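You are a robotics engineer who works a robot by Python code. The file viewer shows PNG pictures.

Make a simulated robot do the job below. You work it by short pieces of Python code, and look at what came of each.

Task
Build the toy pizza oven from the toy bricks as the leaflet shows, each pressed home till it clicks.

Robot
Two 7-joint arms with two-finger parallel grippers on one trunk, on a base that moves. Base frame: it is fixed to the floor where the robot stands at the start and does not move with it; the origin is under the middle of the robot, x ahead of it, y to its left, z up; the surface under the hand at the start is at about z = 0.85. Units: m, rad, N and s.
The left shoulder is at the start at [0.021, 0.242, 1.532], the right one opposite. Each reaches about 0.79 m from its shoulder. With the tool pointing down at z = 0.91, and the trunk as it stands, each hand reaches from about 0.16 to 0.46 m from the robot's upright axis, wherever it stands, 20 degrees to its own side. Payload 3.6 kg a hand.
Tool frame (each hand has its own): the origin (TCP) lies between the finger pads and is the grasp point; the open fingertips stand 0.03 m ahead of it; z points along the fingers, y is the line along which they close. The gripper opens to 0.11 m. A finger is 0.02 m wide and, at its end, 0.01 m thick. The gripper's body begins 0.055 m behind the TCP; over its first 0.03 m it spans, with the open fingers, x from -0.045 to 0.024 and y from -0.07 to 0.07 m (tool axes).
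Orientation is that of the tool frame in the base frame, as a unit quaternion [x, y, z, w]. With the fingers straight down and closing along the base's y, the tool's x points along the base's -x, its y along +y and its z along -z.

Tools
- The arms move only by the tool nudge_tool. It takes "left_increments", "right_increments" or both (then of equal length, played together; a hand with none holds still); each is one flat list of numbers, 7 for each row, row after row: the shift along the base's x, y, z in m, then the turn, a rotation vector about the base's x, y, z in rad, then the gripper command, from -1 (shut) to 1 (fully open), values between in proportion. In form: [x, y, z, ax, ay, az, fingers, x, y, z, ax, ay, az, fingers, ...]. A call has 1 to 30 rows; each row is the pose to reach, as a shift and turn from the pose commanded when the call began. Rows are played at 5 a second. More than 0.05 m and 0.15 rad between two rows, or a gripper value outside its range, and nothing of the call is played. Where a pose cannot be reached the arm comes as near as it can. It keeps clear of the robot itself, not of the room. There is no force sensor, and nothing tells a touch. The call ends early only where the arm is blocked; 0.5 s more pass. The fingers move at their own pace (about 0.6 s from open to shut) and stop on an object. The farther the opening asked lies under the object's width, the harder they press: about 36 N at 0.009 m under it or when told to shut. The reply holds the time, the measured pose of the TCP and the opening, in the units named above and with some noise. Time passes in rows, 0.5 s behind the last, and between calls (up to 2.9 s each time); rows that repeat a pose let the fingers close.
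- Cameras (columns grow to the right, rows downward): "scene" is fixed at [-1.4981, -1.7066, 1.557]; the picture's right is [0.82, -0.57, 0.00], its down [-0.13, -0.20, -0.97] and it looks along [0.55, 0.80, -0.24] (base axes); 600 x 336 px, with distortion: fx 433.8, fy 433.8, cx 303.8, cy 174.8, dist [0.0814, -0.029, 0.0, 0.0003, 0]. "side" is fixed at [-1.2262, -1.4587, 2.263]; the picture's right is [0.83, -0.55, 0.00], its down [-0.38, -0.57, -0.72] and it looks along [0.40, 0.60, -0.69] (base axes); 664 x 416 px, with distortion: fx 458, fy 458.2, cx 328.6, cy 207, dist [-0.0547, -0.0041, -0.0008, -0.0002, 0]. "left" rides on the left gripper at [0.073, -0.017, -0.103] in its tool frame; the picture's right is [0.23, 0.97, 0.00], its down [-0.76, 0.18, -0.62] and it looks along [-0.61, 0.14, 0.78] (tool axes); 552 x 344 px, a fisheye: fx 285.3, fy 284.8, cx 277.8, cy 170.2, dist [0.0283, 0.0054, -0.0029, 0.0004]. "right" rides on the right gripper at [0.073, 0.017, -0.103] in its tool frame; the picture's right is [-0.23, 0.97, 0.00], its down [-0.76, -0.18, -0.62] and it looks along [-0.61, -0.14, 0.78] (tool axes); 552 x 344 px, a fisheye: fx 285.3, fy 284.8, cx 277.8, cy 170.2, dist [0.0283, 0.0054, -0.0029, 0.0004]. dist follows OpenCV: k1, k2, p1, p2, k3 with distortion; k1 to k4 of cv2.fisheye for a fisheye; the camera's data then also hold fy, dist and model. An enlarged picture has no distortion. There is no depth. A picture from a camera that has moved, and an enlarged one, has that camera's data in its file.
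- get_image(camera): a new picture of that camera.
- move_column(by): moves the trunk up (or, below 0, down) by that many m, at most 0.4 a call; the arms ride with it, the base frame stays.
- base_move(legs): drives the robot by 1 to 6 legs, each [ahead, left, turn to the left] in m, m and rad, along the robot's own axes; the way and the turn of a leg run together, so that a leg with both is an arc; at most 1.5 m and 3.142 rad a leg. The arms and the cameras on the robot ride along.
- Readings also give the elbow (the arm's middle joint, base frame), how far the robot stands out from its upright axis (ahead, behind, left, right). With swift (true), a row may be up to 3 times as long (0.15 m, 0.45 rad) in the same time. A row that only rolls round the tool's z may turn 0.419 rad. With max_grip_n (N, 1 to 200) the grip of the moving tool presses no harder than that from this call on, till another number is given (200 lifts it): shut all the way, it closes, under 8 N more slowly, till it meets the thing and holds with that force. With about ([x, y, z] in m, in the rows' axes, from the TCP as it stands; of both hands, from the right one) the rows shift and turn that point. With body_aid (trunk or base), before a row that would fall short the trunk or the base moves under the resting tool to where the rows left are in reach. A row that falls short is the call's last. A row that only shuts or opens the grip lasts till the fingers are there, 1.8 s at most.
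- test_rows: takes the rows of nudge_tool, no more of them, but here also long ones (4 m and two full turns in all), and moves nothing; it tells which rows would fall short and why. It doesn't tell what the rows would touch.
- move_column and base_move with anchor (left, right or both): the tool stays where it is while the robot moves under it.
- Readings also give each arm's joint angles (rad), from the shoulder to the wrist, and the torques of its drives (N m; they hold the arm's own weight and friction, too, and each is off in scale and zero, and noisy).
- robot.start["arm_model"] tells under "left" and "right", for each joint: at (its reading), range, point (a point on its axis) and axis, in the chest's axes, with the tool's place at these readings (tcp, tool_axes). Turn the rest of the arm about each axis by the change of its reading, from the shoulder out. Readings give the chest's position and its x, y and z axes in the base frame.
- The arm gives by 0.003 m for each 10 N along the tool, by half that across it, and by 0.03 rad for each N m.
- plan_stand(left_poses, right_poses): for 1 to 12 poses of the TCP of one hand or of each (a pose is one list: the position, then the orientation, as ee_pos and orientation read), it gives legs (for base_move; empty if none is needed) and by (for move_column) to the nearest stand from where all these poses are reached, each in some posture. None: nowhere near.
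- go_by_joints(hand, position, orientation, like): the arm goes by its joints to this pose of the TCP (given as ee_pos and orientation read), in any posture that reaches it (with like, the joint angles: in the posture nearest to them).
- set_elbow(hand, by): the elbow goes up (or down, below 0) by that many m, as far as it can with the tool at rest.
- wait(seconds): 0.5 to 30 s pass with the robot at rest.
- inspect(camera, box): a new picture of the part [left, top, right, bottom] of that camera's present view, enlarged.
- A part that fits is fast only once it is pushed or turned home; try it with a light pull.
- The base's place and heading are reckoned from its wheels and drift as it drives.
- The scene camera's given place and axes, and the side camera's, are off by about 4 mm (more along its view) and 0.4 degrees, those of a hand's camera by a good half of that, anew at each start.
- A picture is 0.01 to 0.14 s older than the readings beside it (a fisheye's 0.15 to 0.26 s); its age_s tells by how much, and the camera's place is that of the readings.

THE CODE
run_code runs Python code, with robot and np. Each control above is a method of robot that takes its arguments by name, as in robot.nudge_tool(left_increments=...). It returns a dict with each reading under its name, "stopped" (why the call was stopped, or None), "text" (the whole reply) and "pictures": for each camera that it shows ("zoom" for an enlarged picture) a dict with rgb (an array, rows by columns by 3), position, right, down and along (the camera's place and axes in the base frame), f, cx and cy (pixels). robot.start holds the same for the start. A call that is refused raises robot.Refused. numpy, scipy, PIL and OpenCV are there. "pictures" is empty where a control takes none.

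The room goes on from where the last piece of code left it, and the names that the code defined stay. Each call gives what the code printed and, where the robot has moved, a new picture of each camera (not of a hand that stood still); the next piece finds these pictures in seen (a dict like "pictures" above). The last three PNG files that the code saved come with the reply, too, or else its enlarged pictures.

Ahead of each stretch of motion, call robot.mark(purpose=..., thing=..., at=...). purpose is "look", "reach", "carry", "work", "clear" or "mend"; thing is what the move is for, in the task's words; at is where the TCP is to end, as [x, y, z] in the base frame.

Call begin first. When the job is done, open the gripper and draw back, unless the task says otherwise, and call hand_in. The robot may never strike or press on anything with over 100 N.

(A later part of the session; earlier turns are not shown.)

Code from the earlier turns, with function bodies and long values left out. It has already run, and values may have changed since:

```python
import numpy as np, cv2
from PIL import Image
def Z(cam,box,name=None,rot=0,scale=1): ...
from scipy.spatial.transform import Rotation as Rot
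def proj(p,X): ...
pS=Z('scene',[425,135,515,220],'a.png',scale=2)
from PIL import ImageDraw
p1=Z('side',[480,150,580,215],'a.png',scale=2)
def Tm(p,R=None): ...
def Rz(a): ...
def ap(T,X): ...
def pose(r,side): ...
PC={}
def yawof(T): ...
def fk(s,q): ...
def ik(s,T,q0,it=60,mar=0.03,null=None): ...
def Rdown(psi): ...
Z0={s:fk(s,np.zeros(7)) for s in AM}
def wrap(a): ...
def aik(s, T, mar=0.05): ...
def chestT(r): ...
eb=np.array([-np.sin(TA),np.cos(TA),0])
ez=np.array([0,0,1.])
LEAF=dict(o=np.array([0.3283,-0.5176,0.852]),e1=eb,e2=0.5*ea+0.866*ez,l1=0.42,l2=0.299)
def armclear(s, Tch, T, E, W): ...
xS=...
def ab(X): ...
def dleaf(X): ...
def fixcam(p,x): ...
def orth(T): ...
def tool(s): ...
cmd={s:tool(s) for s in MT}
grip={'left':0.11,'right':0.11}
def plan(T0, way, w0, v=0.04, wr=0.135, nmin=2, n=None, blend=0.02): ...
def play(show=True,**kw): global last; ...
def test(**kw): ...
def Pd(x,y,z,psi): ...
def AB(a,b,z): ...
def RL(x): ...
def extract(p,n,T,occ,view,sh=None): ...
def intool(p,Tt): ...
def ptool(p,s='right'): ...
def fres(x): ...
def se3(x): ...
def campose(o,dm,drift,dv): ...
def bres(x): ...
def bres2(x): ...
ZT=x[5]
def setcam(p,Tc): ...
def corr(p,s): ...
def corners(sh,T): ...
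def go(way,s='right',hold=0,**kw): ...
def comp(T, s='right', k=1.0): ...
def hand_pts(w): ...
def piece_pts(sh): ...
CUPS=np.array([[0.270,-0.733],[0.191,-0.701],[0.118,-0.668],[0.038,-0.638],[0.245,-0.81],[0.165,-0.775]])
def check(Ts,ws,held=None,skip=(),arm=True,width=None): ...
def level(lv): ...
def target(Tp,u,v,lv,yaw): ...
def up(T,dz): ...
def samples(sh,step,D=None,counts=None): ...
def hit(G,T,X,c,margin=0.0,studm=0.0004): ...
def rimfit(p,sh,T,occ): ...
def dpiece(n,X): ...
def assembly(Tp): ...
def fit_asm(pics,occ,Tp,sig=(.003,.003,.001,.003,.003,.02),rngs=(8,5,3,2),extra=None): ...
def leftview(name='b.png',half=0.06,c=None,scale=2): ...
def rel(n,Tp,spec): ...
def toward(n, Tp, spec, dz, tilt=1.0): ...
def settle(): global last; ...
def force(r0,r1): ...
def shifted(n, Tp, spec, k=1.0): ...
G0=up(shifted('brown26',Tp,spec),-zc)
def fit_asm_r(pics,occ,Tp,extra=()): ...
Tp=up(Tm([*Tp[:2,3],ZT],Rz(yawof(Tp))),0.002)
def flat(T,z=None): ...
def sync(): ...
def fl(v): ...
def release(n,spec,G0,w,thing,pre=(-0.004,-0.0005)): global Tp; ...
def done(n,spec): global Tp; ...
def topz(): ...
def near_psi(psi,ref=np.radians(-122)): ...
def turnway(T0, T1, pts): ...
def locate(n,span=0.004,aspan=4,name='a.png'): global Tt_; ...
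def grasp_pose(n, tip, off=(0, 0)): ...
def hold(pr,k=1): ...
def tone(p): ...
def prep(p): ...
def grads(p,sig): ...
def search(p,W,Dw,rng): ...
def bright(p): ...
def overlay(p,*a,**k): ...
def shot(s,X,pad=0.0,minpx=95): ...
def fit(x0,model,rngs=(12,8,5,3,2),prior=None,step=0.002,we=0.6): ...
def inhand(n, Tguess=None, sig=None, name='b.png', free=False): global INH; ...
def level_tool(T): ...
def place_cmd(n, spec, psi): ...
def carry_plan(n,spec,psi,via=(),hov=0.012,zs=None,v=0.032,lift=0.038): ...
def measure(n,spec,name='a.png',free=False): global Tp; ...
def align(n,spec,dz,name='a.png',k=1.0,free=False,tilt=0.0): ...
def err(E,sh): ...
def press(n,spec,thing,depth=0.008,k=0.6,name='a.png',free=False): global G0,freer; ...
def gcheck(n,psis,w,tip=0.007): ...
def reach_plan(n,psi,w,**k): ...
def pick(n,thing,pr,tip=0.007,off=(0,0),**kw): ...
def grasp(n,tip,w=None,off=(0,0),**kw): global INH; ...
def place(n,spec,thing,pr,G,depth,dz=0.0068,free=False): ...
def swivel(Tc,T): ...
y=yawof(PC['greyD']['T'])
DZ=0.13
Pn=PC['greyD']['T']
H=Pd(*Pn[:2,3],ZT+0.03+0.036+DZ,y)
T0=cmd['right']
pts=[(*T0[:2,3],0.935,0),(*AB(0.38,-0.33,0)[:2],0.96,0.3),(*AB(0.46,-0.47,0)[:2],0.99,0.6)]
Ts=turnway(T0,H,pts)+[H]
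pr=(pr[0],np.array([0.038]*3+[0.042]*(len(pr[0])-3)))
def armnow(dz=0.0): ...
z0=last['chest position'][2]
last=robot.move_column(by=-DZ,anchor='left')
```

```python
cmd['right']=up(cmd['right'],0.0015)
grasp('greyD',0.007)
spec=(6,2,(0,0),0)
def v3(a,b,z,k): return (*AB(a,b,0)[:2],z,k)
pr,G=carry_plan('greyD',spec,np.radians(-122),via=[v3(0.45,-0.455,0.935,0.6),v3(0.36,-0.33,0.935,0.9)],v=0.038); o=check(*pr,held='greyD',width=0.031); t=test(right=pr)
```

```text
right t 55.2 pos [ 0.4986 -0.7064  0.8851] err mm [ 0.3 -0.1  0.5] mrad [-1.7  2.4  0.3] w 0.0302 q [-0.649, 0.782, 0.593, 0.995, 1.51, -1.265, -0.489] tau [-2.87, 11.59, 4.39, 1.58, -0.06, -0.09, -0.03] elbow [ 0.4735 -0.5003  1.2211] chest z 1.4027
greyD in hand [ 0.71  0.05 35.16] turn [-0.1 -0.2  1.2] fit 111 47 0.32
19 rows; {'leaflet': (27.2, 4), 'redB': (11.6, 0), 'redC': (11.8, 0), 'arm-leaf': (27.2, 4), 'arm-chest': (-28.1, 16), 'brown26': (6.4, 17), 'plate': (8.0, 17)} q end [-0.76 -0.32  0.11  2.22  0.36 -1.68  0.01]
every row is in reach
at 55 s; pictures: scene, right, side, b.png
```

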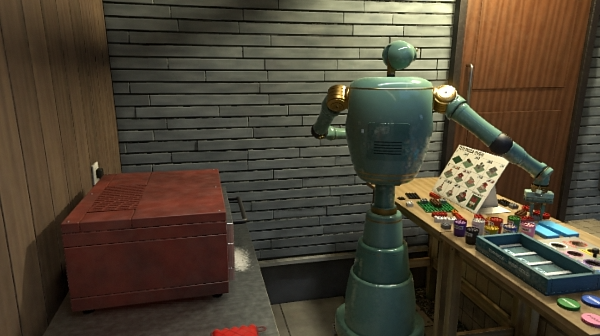

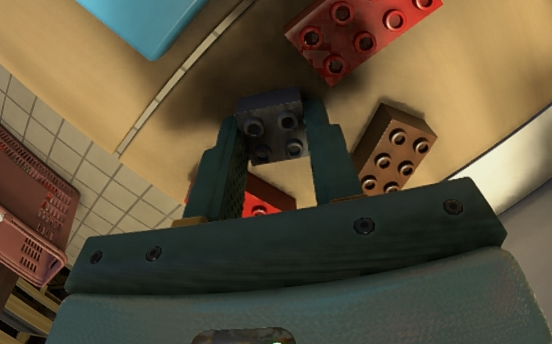

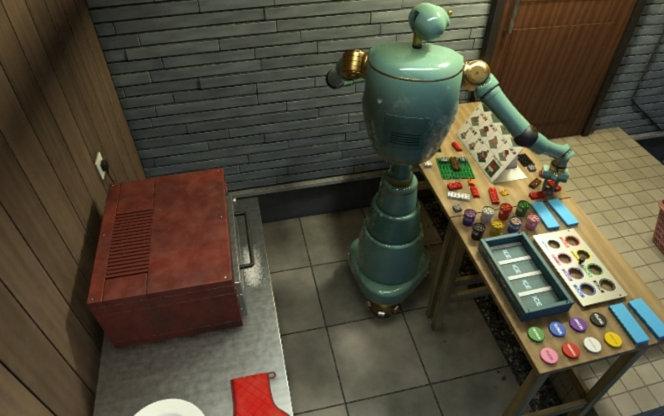

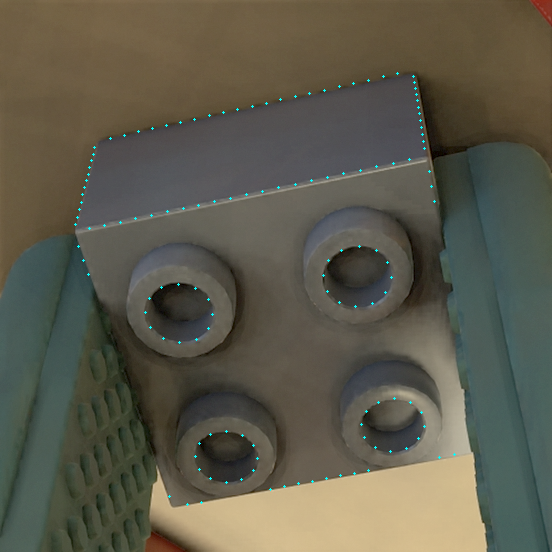

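```python
def place(n,spec,thing,pr,G,depth,dz=0.0068,free=False,dopress=True):
    robot.mark(purpose='carry',thing=thing,at=fl(G[:3,3])); z0=INH[2,3]
    r=play(right=hold(pr,1))
    if r['stopped']: return None
    E=measure(n,spec,free=free)
    if np.hypot(*E[:2,3])>0.005 or abs(INH[2,3]-z0)>0.005: return E
    E=align(n,spec,dz,k=0.75,free=free)
    if 0.0009<err(E,PC[n]['sh'])<0.002 and E[2,3]>0.0058: E=align(n,spec,0.0054,k=0.85,free=free)
    if dopress and err(E,PC[n]['sh'])<0.0009: E=press(n,spec,thing,depth,k=0.8,free=free)
    return E
E=place('greyD',spec,'grey 2x2 brick',pr,G,0.007)
```

```text
right t 59.6 pos [ 0.2141 -0.3248  0.9034] err mm [-0.4 -1.1  0.5] mrad [-3.1 -1.5 -3.6] w 0.0302 q [-0.773, -0.11, -0.019, 2.224, 0.428, -1.714, 0.248] tau [-3.49, -0.55, -0.29, 5.88, -0.1, -0.08, -0.02] elbow [ 0.1909 -0.4792  1.1662] chest z 1.4026
greyD in hand [ 0.62  0.01 35.34] turn [-0.2 -0.3  2.1] fit 111 60 0.35
  plate moved [ 2.51 -1.08 -0.84] [ 1.4 -0.1 -4.2] 865 682 0.21
  off place: mm [ 1.73 -2.3  13.18] tilt [-2.8 -3.4] yaw mrad -0.3
greyD in hand [ 0.63  0.03 35.32] turn [-0.2 -0.3  1.4] fit 110 55 0.31
  plate moved [-0.73  0.46 -0.81] [3.5 0.1 0.1] 825 632 0.23
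  off place: mm [-0.49  0.94  6.73] tilt [-4.2 -4.2] yaw mrad 0.8
greyD in hand [ 0.65  0.05 35.28] turn [-0.1 -0.4  1.8] fit 111 58 0.32
  plate moved [-1.41  0.64 -0.98] [2.  0.5 1.4] 805 598 0.22
  off place: mm [-0.18 -0.17  5.05] tilt [-2.5 -3.9] yaw mrad -0.3
  force [  3.3   1.8 -27.2] None
greyD in hand [ 0.66  0.06 35.28] turn [-0.1 -0.1  1.1] fit 111 45 0.25
  plate moved [ 0.33 -0.97 -1.22] [ 0.2 -1.6 -2.9] 751 606 0.32
  off place: mm [ 0.1  -0.14  0.29] tilt [-5.3  0.7] yaw mrad 5.7
at 62 s; pictures: scene, right, side, a.png
```

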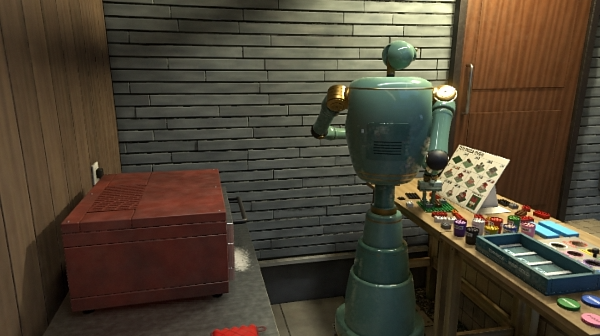

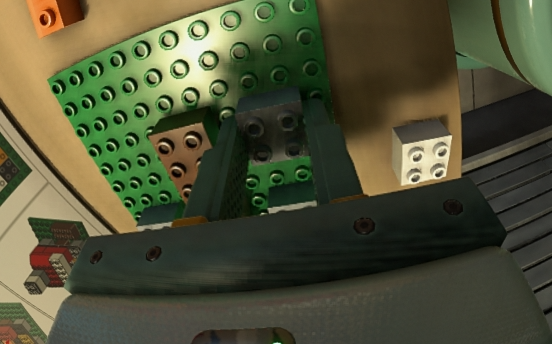

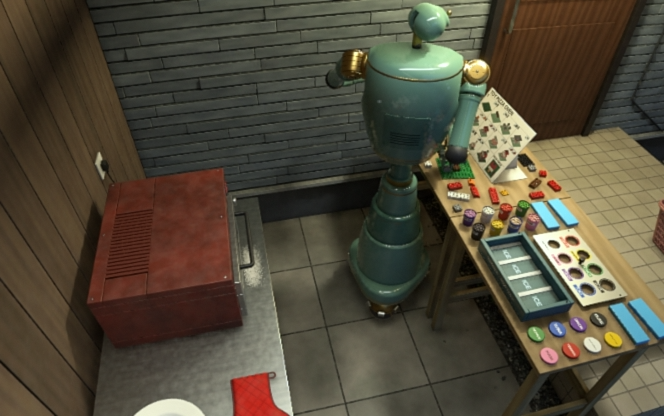

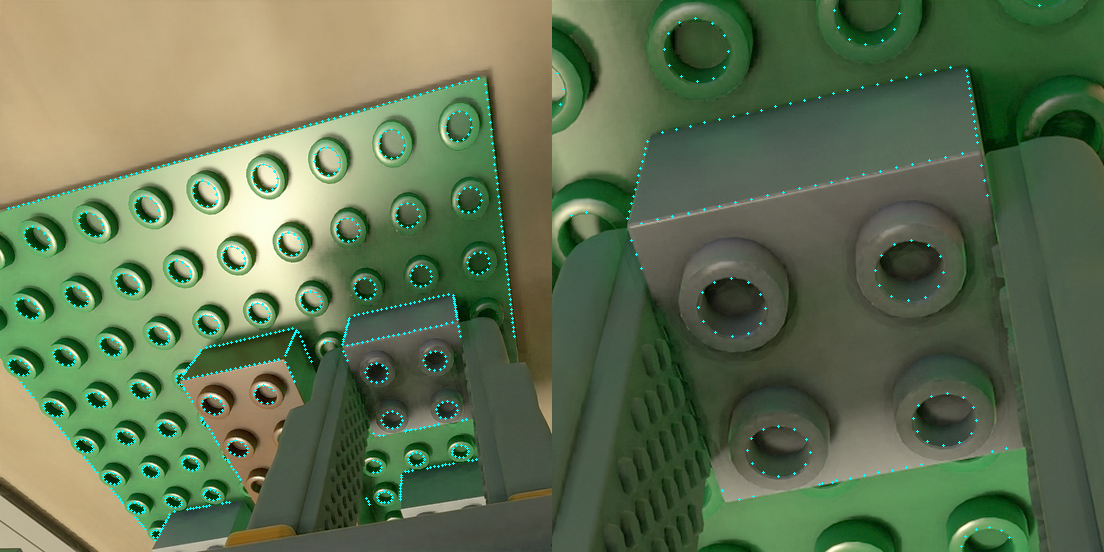

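```python
def note_plate(n,spec):
    global Tpc
    L=target(np.eye(4),*spec); A=G0@INH; c=[A@Tm([0,0,0],Rz(k*np.pi/2))@np.linalg.inv(L) for k in range(4)]
    B=min(c,key=lambda B:abs(wrap(yawof(B)-yawof(Tp)))); R=Rz(yawof(B)); Tpc=Tm(A[:3,3]-R@L[:3,3],R); print('plate in command frame',np.round(Tpc[:3,3],4),round(np.degrees(yawof(Tpc)),2),'seen',np.round(Tp[:3,3],4),round(np.degrees(yawof(Tp)),2))
note_plate('greyD',spec)
release('greyD',spec,G0,0.038,'grey 2x2 brick',pre=(-0.001,))
yE=yawof(PC['greyE']['T'])-np.pi/2; gcheck('greyE',[yE],0.042)
T0=cmd['right']; H=Tm(AB(0.735,-0.465,0.955),Rdown(yE))
Ts=turnway(T0,H,[(*T0[:2,3],0.93,0),v3(0.38,-0.36,0.935,0.3),v3(0.47,-0.47,0.945,0.6)])+[H]
pr=plan(T0,[(T,0.038) for T in Ts],0.038,blend=0.03,v=0.04); pr=(pr[0],np.array([0.038]*3+[0.042]*(len(pr[0])-3)))
o=check(*pr); t=test(right=pr)
if 'every row' in t['text'] and o['leaflet'][0]>0.02:
    robot.mark(purpose='reach',thing='grey 2x2 brick',at=fl([*PC['greyE']['T'][:2,3],ZT+0.037])); r=play(right=pr); print(armnow())
    Tch=chestT(last); Q,Ee,W=aik('right',np.linalg.inv(Tch)@cmd['right']); Ew=ap(Tch,Ee); j=np.argsort(-Ew[:,2])[:6]; print(np.round(Q[j],2),[ab(e) for e in Ew[j]])
```

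```text
plate in command frame [ 0.2646 -0.3359  0.8484] -121.9 seen [ 0.264  -0.337   0.8481] -122.22
-116 3 rows; {'leaflet': (22.9, 2)} q end 
17 rows; {'leaflet': (42.7, 14), 'brown26': (2.8, 0), 'greyD': (2.8, 0), 'plate': (5.4, 0), 'arm-leaf': (42.9, 13), 'arm-chest': (10.3, 1)} q end [-0.73  0.77  0.82  1.22  1.52 -1.55 -0.74]
every row is in reach
right t 67.1 pos [ 0.5164 -0.6995  0.9562] err mm [-1.9 -1.1  1.2] mrad [ 1.5  2.8 -0.2] w 0.0425 q [-0.595, 0.675, 0.951, 1.232, 1.417, -1.724, -0.75] tau [-2.49, 12.07, 4.66, 3.55, -0.04, -0.07, -0.03] elbow [ 0.4539 -0.5042  1.2057] chest z 1.4025
(66, array([ 0.4534, -0.5024,  1.2062]), array([ 0.7348, -0.4673,  1.1482]))
[[ 2.3   1.46  2.4   1.22 -0.03  0.49  1.12]
 [-0.84  1.68 -0.74  1.22 -0.03  0.49  1.12]
 [ 2.69  1.49  2.09  1.22 -0.22  0.49  1.25]
 [-0.45  1.65 -1.05  1.22 -0.22  0.49  1.25]
 [-1.07  1.72 -0.59  1.22  0.15  0.5   1.  ]
 [-1.07  1.72 -0.59  1.22 -2.74 -0.5  -1.89]] [array([ 0.6019, -0.4095,  1.396 ]), array([ 0.6019, -0.4095,  1.396 ]), array([ 0.5975, -0.4217,  1.396 ]), array([ 0.5975, -0.4217,  1.396 ]), array([ 0.6058, -0.3973,  1.395 ]), array([ 0.6058, -0.3973,  1.395 ])]
at 67 s; pictures: scene, right, side
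```

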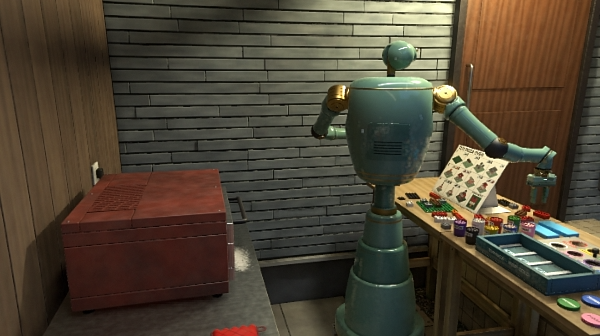

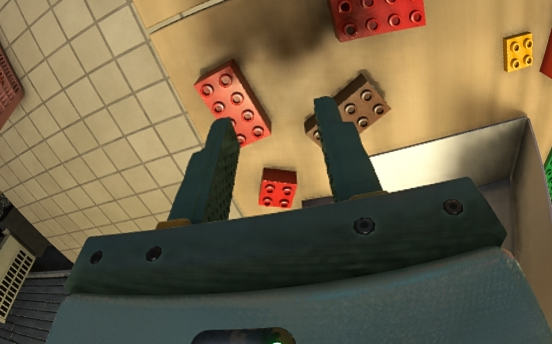

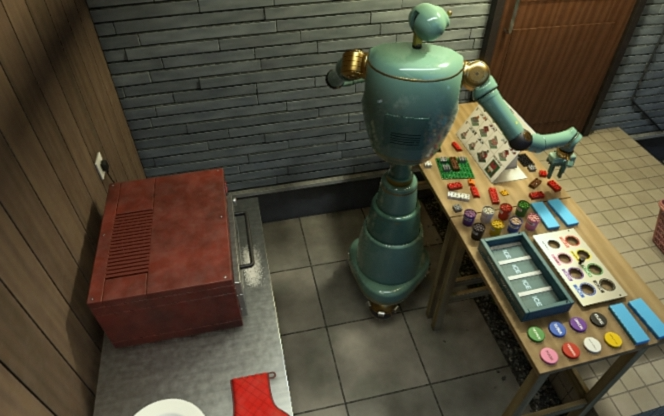

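```python
def sweep(T,Tch=None):
    Tch=chestT(last) if Tch is None else Tch
    Q,E,W=aik('right',np.linalg.inv(Tch)@T); cl,cc=armclear('right',Tch,T,E,W); Ew=ap(Tch,E); g=(Q[:,5]<0)&(Q[:,0]<1.5)&(Q[:,1]>0)
    S=ap(Tch,Z0['right'][1][1]); Ww=ap(Tch,W); ax=(Ww-S)/np.linalg.norm(Ww-S); upv=ez-ax*(ax@ez); upv/=np.linalg.norm(upv); rt=np.cross(ax,upv)
    sw=np.degrees(np.arctan2((Ew-S)@rt,(Ew-S)@upv)); o=np.argsort(sw)
    for i in [i for i in o if g[i] and -25<sw[i]<130][::3]: print('  swivel %4.0f clear %4.0f'%(sw[i],cl[i]*1000),ab(Ew[i]),np.round(Q[i],2))
print('now'); sweep(cmd['right'])
print('greyE'); sweep(Pd(*PC['greyE']['T'][:2,3],ZT+0.039,yE))
print('black2'); sweep(Pd(*PC['black2']['T'][:2,3],ZT+0.031,yawof(PC['black2']['T'])+np.pi/2))
```

```text
now
  swivel   -7 clear   66 [ 0.6058 -0.3973  1.395 ] [-1.07  1.72 -0.59  1.22 -2.74 -0.5  -1.89]
  swivel   73 clear   66 [ 0.5034 -0.5308  1.3057] [-1.04  1.    0.6   1.22  1.79 -1.16 -0.77]
  swivel   88 clear   66 [ 0.4836 -0.5306  1.2725] [-0.89  0.88  0.7   1.22  1.66 -1.35 -0.74]
  swivel  103 clear   66 [ 0.467  -0.5209  1.2389] [-0.75  0.77  0.81  1.22  1.54 -1.53 -0.73]
  swivel  118 clear   66 [ 0.4548 -0.5024  1.2072] [-0.6   0.68  0.93  1.22  1.41 -1.7  -0.75]
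greyE
  swivel   16 clear   23 [ 0.6088 -0.3487  1.3345] [ 1.13  1.28 -2.47  1.11  2.66 -0.46 -0.99]
  swivel   31 clear   21 [ 0.6001 -0.3803  1.3235] [ 0.68  1.36 -1.81  1.11  2.27 -0.58 -0.73]
  swivel   46 clear   16 [ 0.5869 -0.4073  1.3064] [ 0.09  1.33 -1.01  1.11  2.   -0.74 -0.59]
  swivel   61 clear    6 [ 0.5699 -0.4277  1.2842] [-0.23  1.24 -0.48  1.11  1.81 -0.9  -0.51]
  swivel   76 clear   -5 [ 0.5505 -0.4402  1.2584] [-0.33  1.11 -0.15  1.11  1.65 -1.07 -0.48]
  swivel   91 clear  -18 [ 0.5299 -0.4439  1.2309] [-0.34  0.98  0.08  1.11  1.52 -1.24 -0.48]
  swivel  106 clear  -30 [ 0.5095 -0.4386  1.2035] [-0.3   0.85  0.28  1.11  1.38 -1.39 -0.5 ]
  swivel  121 clear  -40 [ 0.4907 -0.4246  1.1781] [-0.24  0.72  0.46  1.11  1.25 -1.53 -0.54]
black2
  swivel   18 clear   24 [ 0.6071 -0.2969  1.3175] [ 1.17  1.11 -2.5   0.99  2.68 -0.53 -2.5 ]
  swivel   33 clear   20 [ 0.6036 -0.3253  1.307 ] [ 0.95  1.19 -2.07  0.99  2.32 -0.64 -2.28]
  swivel   48 clear   15 [ 0.5955 -0.35    1.291 ] [ 0.63  1.22 -1.53  0.99  2.05 -0.78 -2.15]
  swivel   63 clear    7 [ 0.5833 -0.3693  1.2709] [ 0.31  1.18 -1.    0.99  1.84 -0.93 -2.08]
  swivel   78 clear   -4 [ 0.568  -0.382   1.2479] [ 0.11  1.1  -0.59  0.99  1.67 -1.08 -2.05]
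  swivel   93 clear  -17 [ 0.5504 -0.3871  1.2235] [ 0.01  0.99 -0.27  0.99  1.52 -1.23 -2.04]
  swivel  108 clear  -31 [ 0.5318 -0.3843  1.1995] [-0.02  0.87 -0.01  0.99  1.37 -1.37 -2.06]
  swivel  123 clear  -42 [ 0.5136 -0.3739  1.1775] [-0.    0.75  0.21  0.99  1.22 -1.5  -2.1 ]
at 67 s; pictures: none, as the robot has not moved
```

```python
PE=PC['greyE']['T']
for zz in(0.99,1.02):
    print(zz); sweep(Pd(*PE[:2,3],zz,yE))
H=Pd(*PE[:2,3],1.01,yE); pr=plan(cmd['right'],[(Tm(AB(0.745,-0.41,1.005),Rdown(yE)),0.042),(H,0.042)],0.042,blend=0.03,v=0.035); pr=(pr[0],np.full(len(pr[0]),0.042))
o=check(*pr); t=test(right=pr)
```

```text
0.99
  swivel   -7 clear   31 [ 0.6162 -0.2923  1.441 ] [-1.1   2.09 -0.5   1.45 -2.74 -0.4  -1.63]
  swivel   23 clear   31 [ 0.6086 -0.3829  1.4292] [-0.64  1.79 -0.53  1.45  2.37 -0.54 -0.71]
  swivel   38 clear   31 [ 0.5972 -0.4225  1.408 ] [ 0.16  1.67 -1.12  1.45  2.09 -0.73 -0.49]
  swivel   68 clear   31 [ 0.5627 -0.4766  1.3425] [-1.02  1.29  0.48  1.45  1.79 -1.15 -0.3 ]
  swivel   83 clear   31 [ 0.5421 -0.4876  1.3026] [-0.8   1.14  0.47  1.45  1.69 -1.37 -0.27]
  swivel   98 clear   31 [ 0.521  -0.4866  1.2615] [-0.63  0.99  0.53  1.45  1.6  -1.58 -0.25]
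  swivel  113 clear   31 [ 0.5009 -0.4736  1.2219] [-0.49  0.85  0.61  1.45  1.52 -1.79 -0.25]
  swivel  128 clear   22 [ 0.4832 -0.4496  1.1866] [-0.34  0.72  0.71  1.45  1.42 -1.98 -0.27]
1.02
  swivel  -19 clear   23 [ 0.6083 -0.2509  1.4602] [-1.1   2.25 -0.68  1.53 -2.24 -0.52 -1.94]
  swivel   11 clear   23 [ 0.6097 -0.3468  1.4669] [-0.69  1.97 -0.64  1.53  2.79 -0.45 -1.03]
  swivel   26 clear   23 [ 0.6029 -0.3928  1.4531] [-0.34  1.84 -0.78  1.53  2.35 -0.59 -0.66]
  swivel   41 clear   23 [ 0.5915 -0.4333  1.4289] [ 0.36  1.74 -1.26  1.53  2.09 -0.79 -0.45]
  swivel   56 clear   23 [ 0.5764 -0.4654  1.3959] [ 1.38  1.76 -2.07  1.53  1.93 -1.   -0.34]
  swivel   86 clear   23 [ 0.5391 -0.4967  1.313 ] [-0.9   1.13  0.63  1.53  1.73 -1.46 -0.22]
  swivel  101 clear   23 [ 0.5195 -0.4938  1.2688] [-0.69  0.99  0.64  1.53  1.66 -1.69 -0.19]
  swivel  116 clear   23 [ 0.5011 -0.4784  1.2266] [-0.51  0.85  0.69  1.53  1.58 -1.91 -0.18]
7 rows; {'leaflet': (22.3, 6), 'arm-leaf': (22.3, 6), 'arm-chest': (100.0, 0)} q end [-0.46  0.81  0.69  1.5   1.54 -1.93 -0.21]
every row is in reach
at 67 s; pictures: scene, side
```

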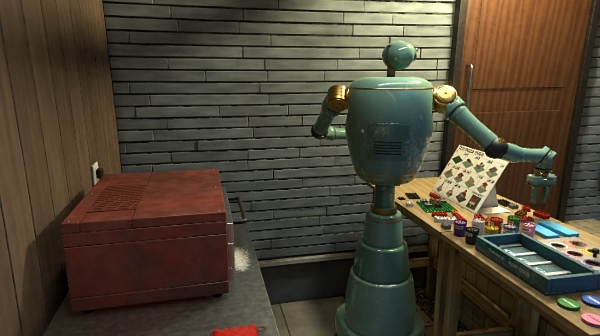

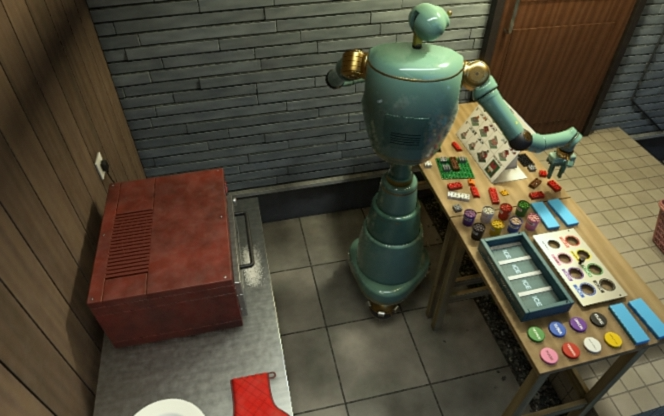

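```python
last=robot.set_elbow(hand='right',by=0.095); print(last['stopped'],last['t'],last['right_joint angles'],armnow(),np.round((tool('right')-cmd['right'])[:3,3]*1000,1))
H=Pd(*PE[:2,3],0.94,yE); pr=plan(cmd['right'],[(Tm(AB(0.742,-0.38,0.955),Rdown(yE)),0.042),(H,0.042)],0.042,blend=0.03,v=0.035); pr=hold((pr[0],np.full(len(pr[0]),0.042)))
o=check(*pr); t=test(right=pr)
if 'every row' in t['text'] and o['arm-leaf'][0]>0.02:
    r=play(right=pr); print(armnow()); sweep(cmd['right'])
```

```text
None 68.2 [-1.028, 0.976, 0.628, 1.227, 1.772, -1.192, -0.766] (67, array([ 0.4998, -0.5325,  1.303 ]), array([ 0.7353, -0.467 ,  1.148 ])) [-1.5 -1.5  0.9]
7 rows; {'leaflet': (35.7, 5), 'arm-leaf': (30.3, 5), 'arm-chest': (123.5, 0)} q end [-0.61  1.18  0.14  1.31  1.68 -1.17 -0.36]
every row is in reach
right t 70.0 pos [ 0.5744 -0.5595  0.9407] err mm [-1.9  0.1  0.7] mrad [1.8 3.6 1.8] w 0.0425 q [-0.588, 1.089, 0.257, 1.321, 1.62, -1.295, -0.349] tau [0.84, 12.45, 5.71, 1.64, -0.02, -0.08, 0.03] elbow [ 0.5384 -0.4692  1.2698] chest z 1.4008
(25, array([ 0.5393, -0.4715,  1.2715]), array([ 0.7394, -0.3149,  1.1329]))
  swivel   35 clear   36 [ 0.6023 -0.4034  1.3691] [ 1.27  1.51 -2.31  1.31  2.14 -0.64 -0.58]
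  swivel   50 clear   36 [ 0.5869 -0.434   1.3453] [-0.56  1.44 -0.27  1.31  1.92 -0.83 -0.45]
  swivel   65 clear   36 [ 0.568  -0.4562  1.3156] [-0.65  1.29  0.03  1.31  1.77 -1.03 -0.39]
  swivel   80 clear   27 [ 0.5468 -0.4685  1.2819] [-0.6   1.14  0.19  1.31  1.65 -1.22 -0.36]
  swivel   95 clear   15 [ 0.5247 -0.4702  1.2466] [-0.52  0.99  0.33  1.31  1.54 -1.42 -0.35]
  swivel  110 clear    1 [ 0.5033 -0.461   1.2121] [-0.42  0.85  0.47  1.31  1.44 -1.6  -0.37]
  swivel  125 clear  -12 [ 0.484  -0.4416  1.1807] [-0.31  0.72  0.6   1.31  1.32 -1.77 -0.4 ]
at 70 s; pictures: scene, right, side
```

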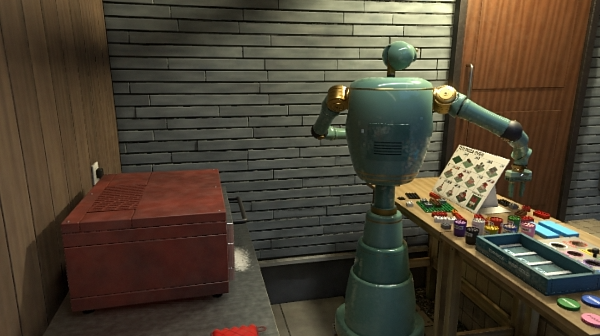

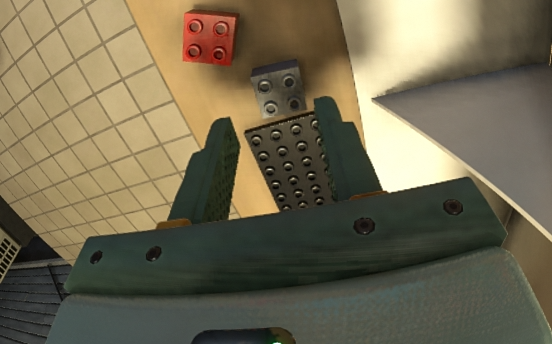

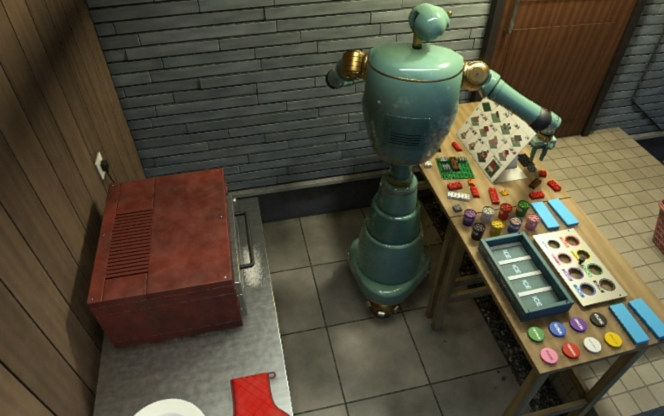

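```python
last=robot.set_elbow(hand='right',by=0.08); print(last['stopped'],last['t'],last['right_joint angles'],armnow(),np.round((tool('right')-cmd['right'])[:3,3]*1000,1))
T,ok=locate('greyE'); G=grasp_pose('greyE',0.008); check([up(G,d) for d in(0.04,0.025,0.01,0)],[0.042]*4,skip=('greyE',))
def armview(name='b.png'):
    p=fixcam(Z('scene',[460,100,570,215]),xS); Tch=chestT(last); P=ap(Tch,fk('right',last['right_joint angles'])[1]); im=Image.fromarray(p['rgb']).resize((1200,664),Image.BICUBIC); d=ImageDraw.Draw(im)
    for t in np.linspace(0,1,5):
        X=P[3]*(1-t)+P[5]*t; u=proj(p,X)*2; rr=2*p['f']*(0.05-0.01*t)/((X-p['position'])@p['along']); d.ellipse([u[0]-rr,u[1]-rr,u[0]+rr,u[1]+rr],outline=(0,255,255))
    for s in np.linspace(0,0.42,22):
        u=proj(p,LEAF['o']+LEAF['e2']*LEAF['l2']+eb*s)*2; d.ellipse([u[0]-2,u[1]-2,u[0]+2,u[1]+2],fill=(255,0,255))
    im.save(name)
armview()
```

```text
None 71.1 [-0.6, 1.429, -0.213, 1.318, 1.908, -0.846, -0.442] (36, array([ 0.5854, -0.4376,  1.3446]), array([ 0.7389, -0.315 ,  1.1321])) [-1.   0.2  1.3]
greyE at [ 0.5737 -0.5574  0.8493] -26.28 moved [-2.6  2.2 -0. ] -0.1 tilt [1.8 0.3] fit 141 87 0.24
4 rows; {'leaflet': (20.4, 3), 'arm-leaf': (-1.6, 3), 'arm-chest': (125.6, 3)} q end [-0.29  1.17 -0.31  1.11  1.72 -0.98 -0.48]
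at 71 s; pictures: scene, side, a.png, b.png
```

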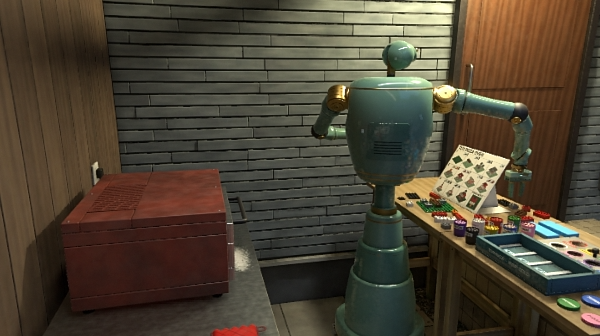

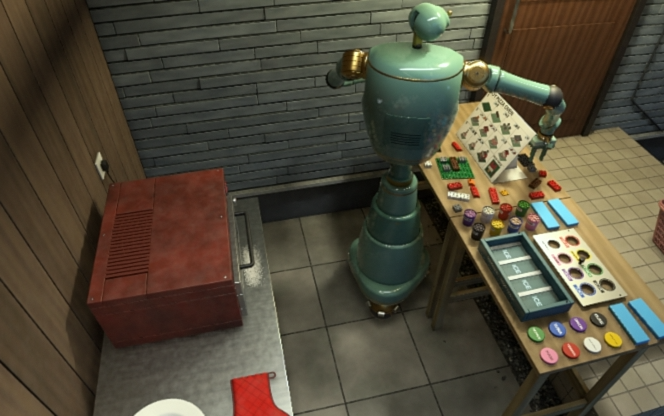

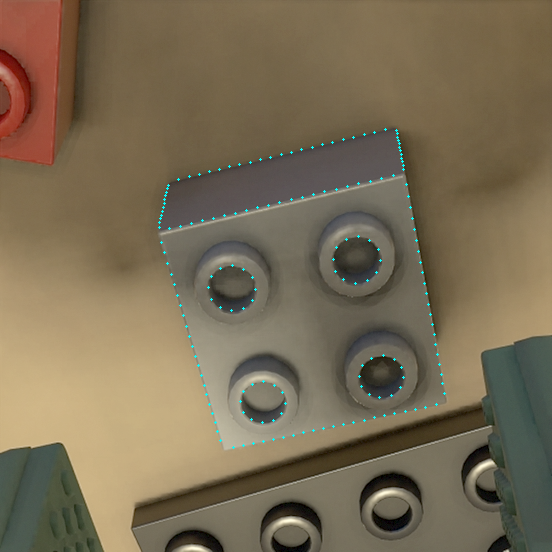

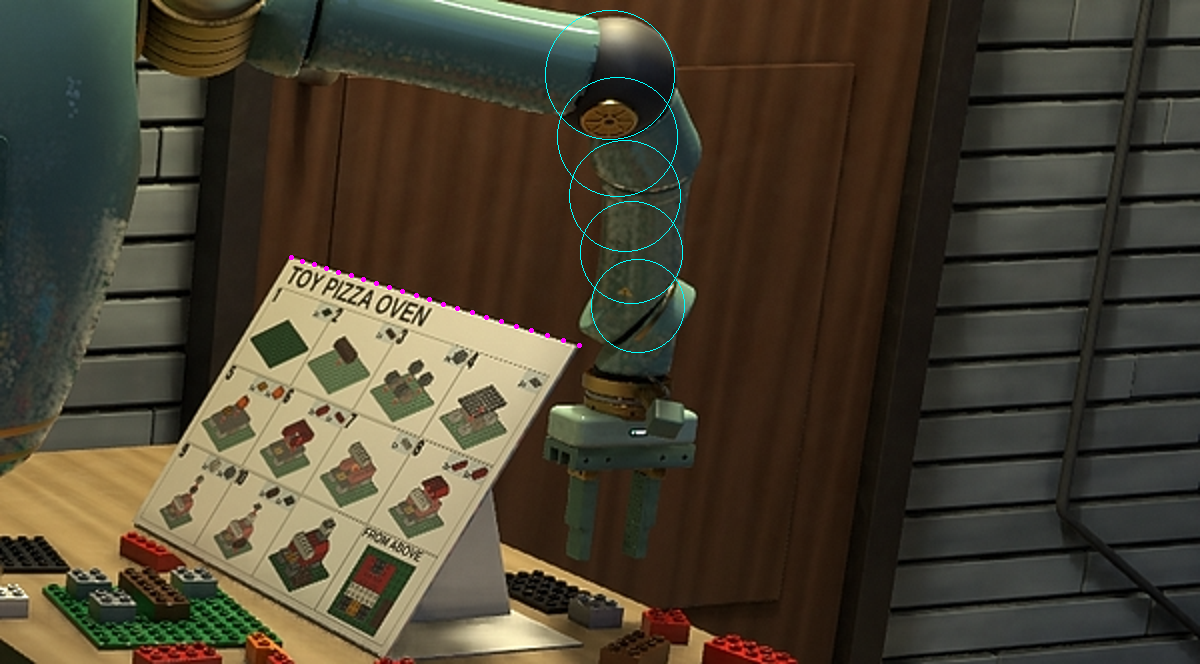

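```python
def forearm(q,Tch):
    F,P,A=fk('right',q); W=P[5]; d=(P[4]-W)/np.linalg.norm(P[4]-W); s=np.linspace(0,0.28,29)
    X=np.vstack([W+s[:,None]*d,P[3],W]); r=np.r_[np.where(s<0.18,0.033,0.043),0.05,0.052]; return ap(Tch,X),r
def fclear(q,Tch=None):
    X,r=forearm(q,chestT(last) if Tch is None else Tch); return float((dleaf(X)-r).min())
def sweep(T,Tch=None):
    Tch=chestT(last) if Tch is None else Tch
    Q,E,W=aik('right',np.linalg.inv(Tch)@T); Ew=ap(Tch,E); g=(Q[:,5]<0)&(Q[:,0]<1.5)&(Q[:,1]>0)
    S=ap(Tch,Z0['right'][1][1]); Ww=ap(Tch,W); ax=(Ww-S)/np.linalg.norm(Ww-S); upv=ez-ax*(ax@ez); upv/=np.linalg.norm(upv); rt=np.cross(ax,upv)
    sw=np.degrees(np.arctan2((Ew-S)@rt,(Ew-S)@upv)); o=np.argsort(sw); res={}
    for i in [i for i in o if g[i] and 15<sw[i]<130][::3]: print('  swivel %4.0f clear %4.0f'%(sw[i],fclear(Q[i],Tch)*1000),ab(Ew[i]),np.round(Q[i],2))
sweep(G)
q=np.array(last['right_joint angles'])
for d in(0.04,0.025,0.01,0): q,_=ik('right',np.linalg.inv(chestT(last))@up(G,d),q)
c=fclear(q); print(c)
if c>0.012: grasp('greyE',0.008); print(fclear(last['right_joint angles'])); armview('c.png')
```

```text
swivel   16 clear   39 [ 0.6089 -0.3484  1.3332] [ 1.12  1.28 -2.46  1.11  2.64 -0.45 -0.97]
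  swivel   31 clear   36 [ 0.6002 -0.3802  1.3221] [ 0.67  1.35 -1.8   1.11  2.25 -0.58 -0.71]
  swivel   46 clear   29 [ 0.5868 -0.4073  1.3049] [ 0.09  1.33 -1.01  1.11  1.99 -0.73 -0.57]
  swivel   61 clear   19 [ 0.5697 -0.4278  1.2826] [-0.23  1.23 -0.48  1.11  1.8  -0.9  -0.5 ]
  swivel   76 clear    6 [ 0.55   -0.4403  1.2568] [-0.33  1.1  -0.16  1.11  1.64 -1.07 -0.47]
  swivel   91 clear   -9 [ 0.5291 -0.444   1.2292] [-0.34  0.97  0.08  1.11  1.51 -1.23 -0.47]
  swivel  106 clear  -25 [ 0.5085 -0.4387  1.2018] [-0.3   0.84  0.27  1.11  1.38 -1.39 -0.49]
  swivel  121 clear  -33 [ 0.4894 -0.4246  1.1763] [-0.24  0.72  0.45  1.11  1.24 -1.53 -0.53]
0.013182333285263255
right t 73.3 pos [ 0.5741 -0.5569  0.887 ] err mm [-0.7  0.7  1. ] mrad [1.7 3.6 4.1] w 0.0303 q [-0.298, 1.182, -0.311, 1.117, 1.733, -0.979, -0.487] tau [2.29, 13.99, 4.33, 0.06, -0.16, 0.01, 0.02] elbow [ 0.5624 -0.4345  1.2735] chest z 1.4023
greyE in hand [-0.83  0.04 37.42] turn [ 0.1 -0.3 -0.4] fit 109 55 0.33
0.015663779978894773
at 73 s; pictures: scene, right, side, b.png, c.png
```

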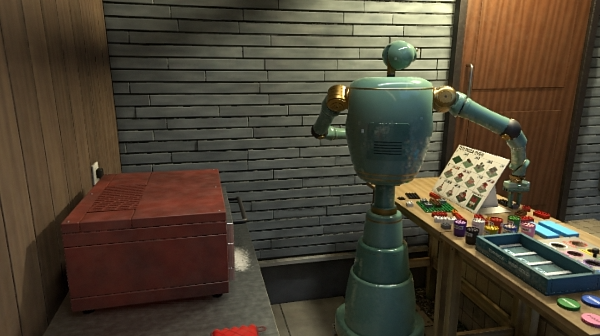

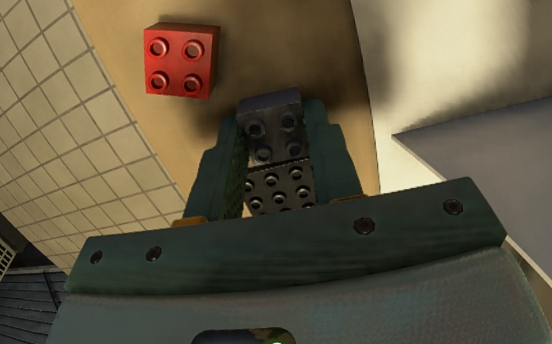

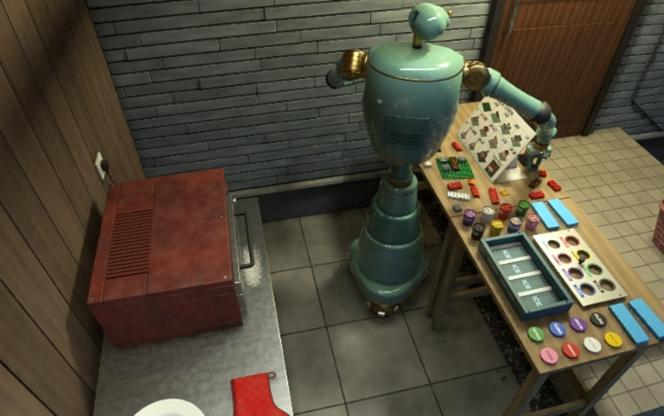

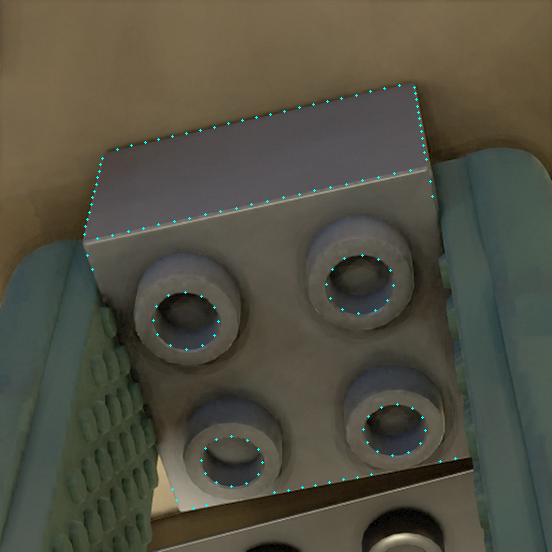

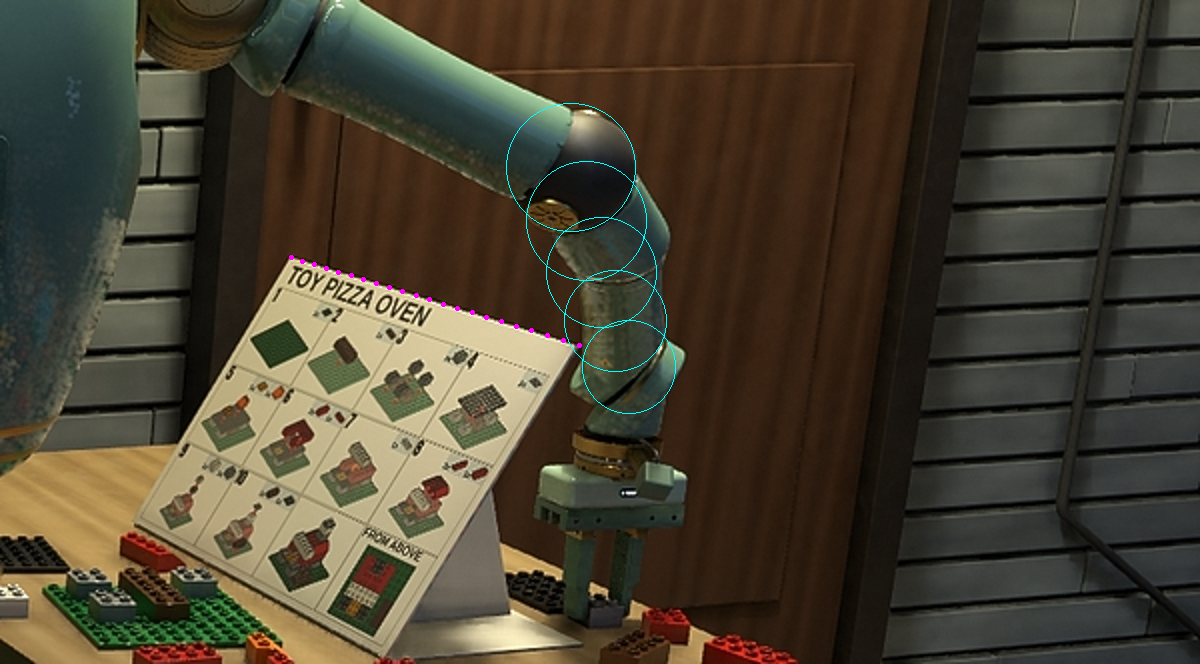

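```python
_ac=armclear
def check(Ts,ws,held=None,skip=(),arm=True,width=None):
    Tch=chestT(last); q=np.array(last['right_joint angles']); T0=cmd['right']; out={}; qs=[]
    def rec(k,v,i):
        if v<out.get(k,(9,0))[0]: out[k]=(v,i)
    for i,(T,w) in enumerate(zip(Ts,ws)):
        for f in(0.33,0.67,1):
            Tq=Tm(T0[:3,3]*(1-f)+T[:3,3]*f,Rot.from_rotvec(f*Rot.from_matrix(T[:3,:3]@T0[:3,:3].T).as_rotvec()).as_matrix()@T0[:3,:3])
            X=hand_pts(width or max(w,0.0))
            if held: X=np.vstack([X,ap(INH,piece_pts(PC[held]['sh']))])
            X=ap(Tq,X); rec('leaflet',dleaf(X).min(),i)
            rec('cups',np.hypot(np.maximum(np.linalg.norm(X[:,None,:2]-CUPS,axis=2).min(1)-.028,0),np.maximum(X[:,2]-0.917,0)).min(),i)
            for n in PC:
                if n!=held and n not in skip and np.linalg.norm(PC[n]['T'][:2,3]-Tq[:2,3])<0.22: rec(n,dpiece(n,X).min(),i)
        T0=T
        if arm:
            q,ok=ik('right',np.linalg.inv(Tch)@T,q); rec('arm-leaf',fclear(q,Tch),i); qs.append(q); rec('elbow limit',2.513-q[3],i)
            if not ok: rec('IK',-1,i)
    print(len(Ts),'rows;',{k:(round(float(v*1000),1),i) for k,(v,i) in out.items() if v<0.012 or k in('leaflet','arm-leaf','elbow limit')},'q end',np.round(qs[-1],2) if qs else '')
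    return out
def place_cmd(n,spec,psi):
    Tg=target(Tpc,*spec); c=[Tg@Tm([0,0,0],Rz(k*np.pi/2))@np.linalg.inv(INH) for k in(range(4) if PC[n]['sh'] in(('b',2,2),('p',2,2)) else (0,) if PC[n]['sh'][0]=='s' else (0,2))]
    G=min(c,key=lambda G:abs(wrap(yawof(G)-psi))); R=Rdown(yawof(G)); return Tm(Tg[:3,3]-R@INH[:3,3],R)
def carry_plan(n,spec,psi,via=(),hov=0.008,zs=None,v=0.036,lift=0.038,tail=(0.007,0.003,0.001,0,0)):
    T0=cmd['right']; G=place_cmd(n,spec,psi); zs=zs or max(topz()+0.012+INH[2,3],G[2,3]+hov+0.024)
    pts=[(*T0[:2,3],T0[2,3]+lift,0.0)]+list(via)
    if not via:
        d=np.linalg.norm(G[:2,3]-T0[:2,3]); k=max(0.3,1-0.09/d); pts.append((*(T0[:2,3]+(G[:2,3]-T0[:2,3])*k),max(zs+0.004,T0[2,3]+lift),k))
    pts.append((*G[:2,3],zs,1.0)); Ts=turnway(T0,G,pts)+[up(G,hov+0.012)]
    Ts,ws=plan(T0,[(T,0.0) for T in Ts],0.0,blend=0.016,v=v); Ts=Ts+[up(G,hov+d) for d in tail]
    return (Ts,np.zeros(len(Ts))),G
def place(n,spec,thing,pr,G,depth,free=False,dopress=True):
    robot.mark(purpose='carry',thing=thing,at=fl(G[:3,3])); z0=INH[2,3]
    r=play(right=pr)
    if r['stopped']: return None
    E=measure(n,spec,free=free)
    if np.hypot(*E[:2,3])>0.005 or abs(INH[2,3]-z0)>0.002: return E
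    if 0.0008<err(E,PC[n]['sh']) and E[2,3]>0.0058: E=align(n,spec,0.0054,k=0.8,free=free)
    if dopress and err(E,PC[n]['sh'])<0.0009: E=press(n,spec,thing,depth,k=0.8,free=free)
    return E
spec=(6,8,(0,0),0)
pr,G=carry_plan('greyE',spec,np.radians(-122),via=[v3(0.742,-0.38,0.965,0.1),v3(0.71,-0.46,0.955,0.2),v3(0.45,-0.45,0.94,0.7),v3(0.41,-0.33,0.937,0.9)],lift=0.06,v=0.04); o=check(*pr,held='greyE',width=0.031); t=test(right=pr)
if 'every row' in t['text'] and o['leaflet'][0]>0.018 and o['arm-leaf'][0]>0.012: E=place('greyE',spec,'grey 2x2 brick',pr,G,0.007)
```

```text
25 rows; {'leaflet': (21.2, 0), 'black2': (9.2, 0), 'arm-leaf': (22.8, 0), 'elbow limit': (29.7, 17), 'plate': (3.1, 23), 'brown26': (6.5, 21), 'IK': (-1000.0, 15)} q end [ 1.07  1.23 -2.54  2.36  2.83  1.11 -1.83]
every row is in reach
STOPPED t: 75.5
left_ee_pos: [0.1962, 0.0349, 1.0299]
left_orientation: [0.632, 0.684, -0.247, 0.268]
left_gripper_width: 0.1102
left_joint angles: [0.846, 0.478, -1.229, 1.504, 2.149, -1.613, -0.979]
left_joint torques: [15.93, 1.46, 6.22, 3.0, 0.6, 0.64, -0.05]
left_elbow: [-0.1017, 0.1804, 1.2116]
right_ee_pos: [0.5899, -0.5619, 0.9066]
right_orientation: [-0.53, 0.848, -0.002, 0.009]
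right_gripper_width: 0.0303
right_joint angles: [-0.36, 0.972, 0.18, 1.136, 1.504, -1.307, -0.469]
right_joint torques: [2.18, 13.1, 4.71, 1.74, -0.12, -0.11, -0.01]
right_elbow: [0.332, -0.6089, 1.2322]
right joints allow a turn about the tool's z of: [3.491, -2.443]
trunk travel left (down, up): [-0.515, 0.248]
robot x, y, heading: [-0.0189, -0.2483, 0.79]
stands out: [0.494, 0.314, 0.435, 0.712]
chest position: [-0.0126, -0.2412, 1.4016]
chest axes: [[0.7045, 0.7093, -0.0233], [-0.7095, 0.7047, -0.0001], [0.0163, 0.0166, 0.9997]]
stopped in row 1 (right hand): the arm was blocked; the commanded pose is now the measured one
right t 75.5 pos [ 0.5874 -0.5603  0.9065] err mm [ 290.9 -184.8    6.2] mrad [  4.9 -18.2 101.8] w 0.0303 q [-0.36, 0.972, 0.18, 1.136, 1.504, -1.307, -0.469] tau [2.18, 13.1, 4.71, 1.74, -0.12, -0.11, -0.01] elbow [ 0.5289 -0.4486  1.2322] chest z 1.4016
at 75 s; pictures: scene, right, side
```

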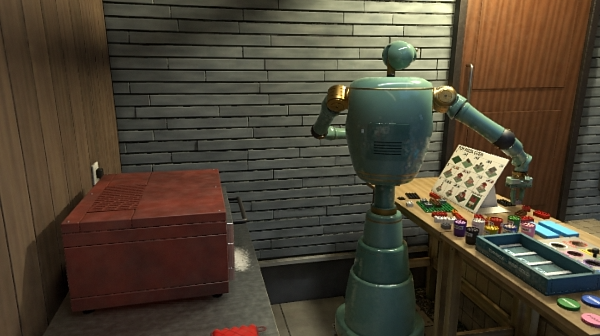

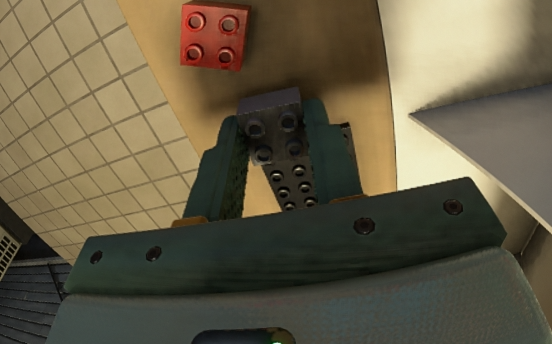

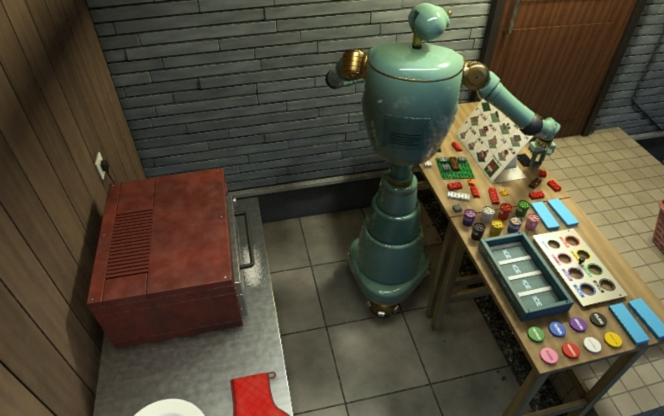

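```python
Ta=tool('right'); Tb=pose(last,'right'); Tf=chestT(last)@fk('right',last['right_joint angles'])[0]
cmd['right']=orth((Ta+Tb)/2); print(ab(Ta[:3,3]),ab(Tb[:3,3]),ab(Tf[:3,3]),Rot.from_matrix(cmd['right'][:3,:3]@Rdown(yawof(Ta)).T).as_rotvec())
print(fclear(last['right_joint angles'])); armview('a.png')
pn=Z('side',[480,150,580,215]); d=np.abs(pn['rgb'].astype(int)-p1['rgb']).mean(2)
Image.fromarray(np.hstack([pn['rgb'],np.repeat(np.clip(d*4,0,255).astype(np.uint8)[...,None],3,2)])).save('b.png')
pn=Z('scene',[425,135,515,220]); d=np.abs(pn['rgb'].astype(int)-pS['rgb']).mean(2)
Image.fromarray(np.hstack([pn['rgb'],np.repeat(np.clip(d*4,0,255).astype(np.uint8)[...,None],3,2)])).save('c.png')
sweep(cmd['right'])
```

```text
[ 0.7497 -0.3113  0.9065] [ 0.7526 -0.3119  0.9066] [ 0.7497 -0.313   0.9072] [ 0.00597132 -0.01763683  0.00074342]
0.004178054693046697
  swivel   22 clear   53 [ 0.6072 -0.3621  1.3445] [ 1.17  1.34 -2.41  1.12  2.53 -0.52 -0.9 ]
  swivel   37 clear   50 [ 0.5972 -0.3926  1.3303] [ 0.55  1.4  -1.58  1.12  2.19 -0.65 -0.68]
  swivel   52 clear   43 [ 0.583  -0.4176  1.3101] [-0.08  1.34 -0.74  1.12  1.96 -0.81 -0.56]
  swivel   67 clear   33 [ 0.5657 -0.4354  1.2852] [-0.31  1.23 -0.29  1.12  1.78 -0.98 -0.5 ]
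  swivel   82 clear   19 [ 0.5465 -0.4446  1.2573] [-0.36  1.09 -0.02  1.12  1.63 -1.16 -0.48]
  swivel   97 clear    3 [ 0.5266 -0.4448  1.2284] [-0.34  0.96  0.19  1.12  1.49 -1.32 -0.48]
  swivel  112 clear  -14 [ 0.5075 -0.436   1.2003] [-0.28  0.83  0.37  1.12  1.36 -1.48 -0.5 ]
  swivel  127 clear  -29 [ 0.4903 -0.4186  1.175 ] [-0.2   0.71  0.54  1.12  1.22 -1.61 -0.55]
at 75 s; pictures: a.png, b.png, c.png
```

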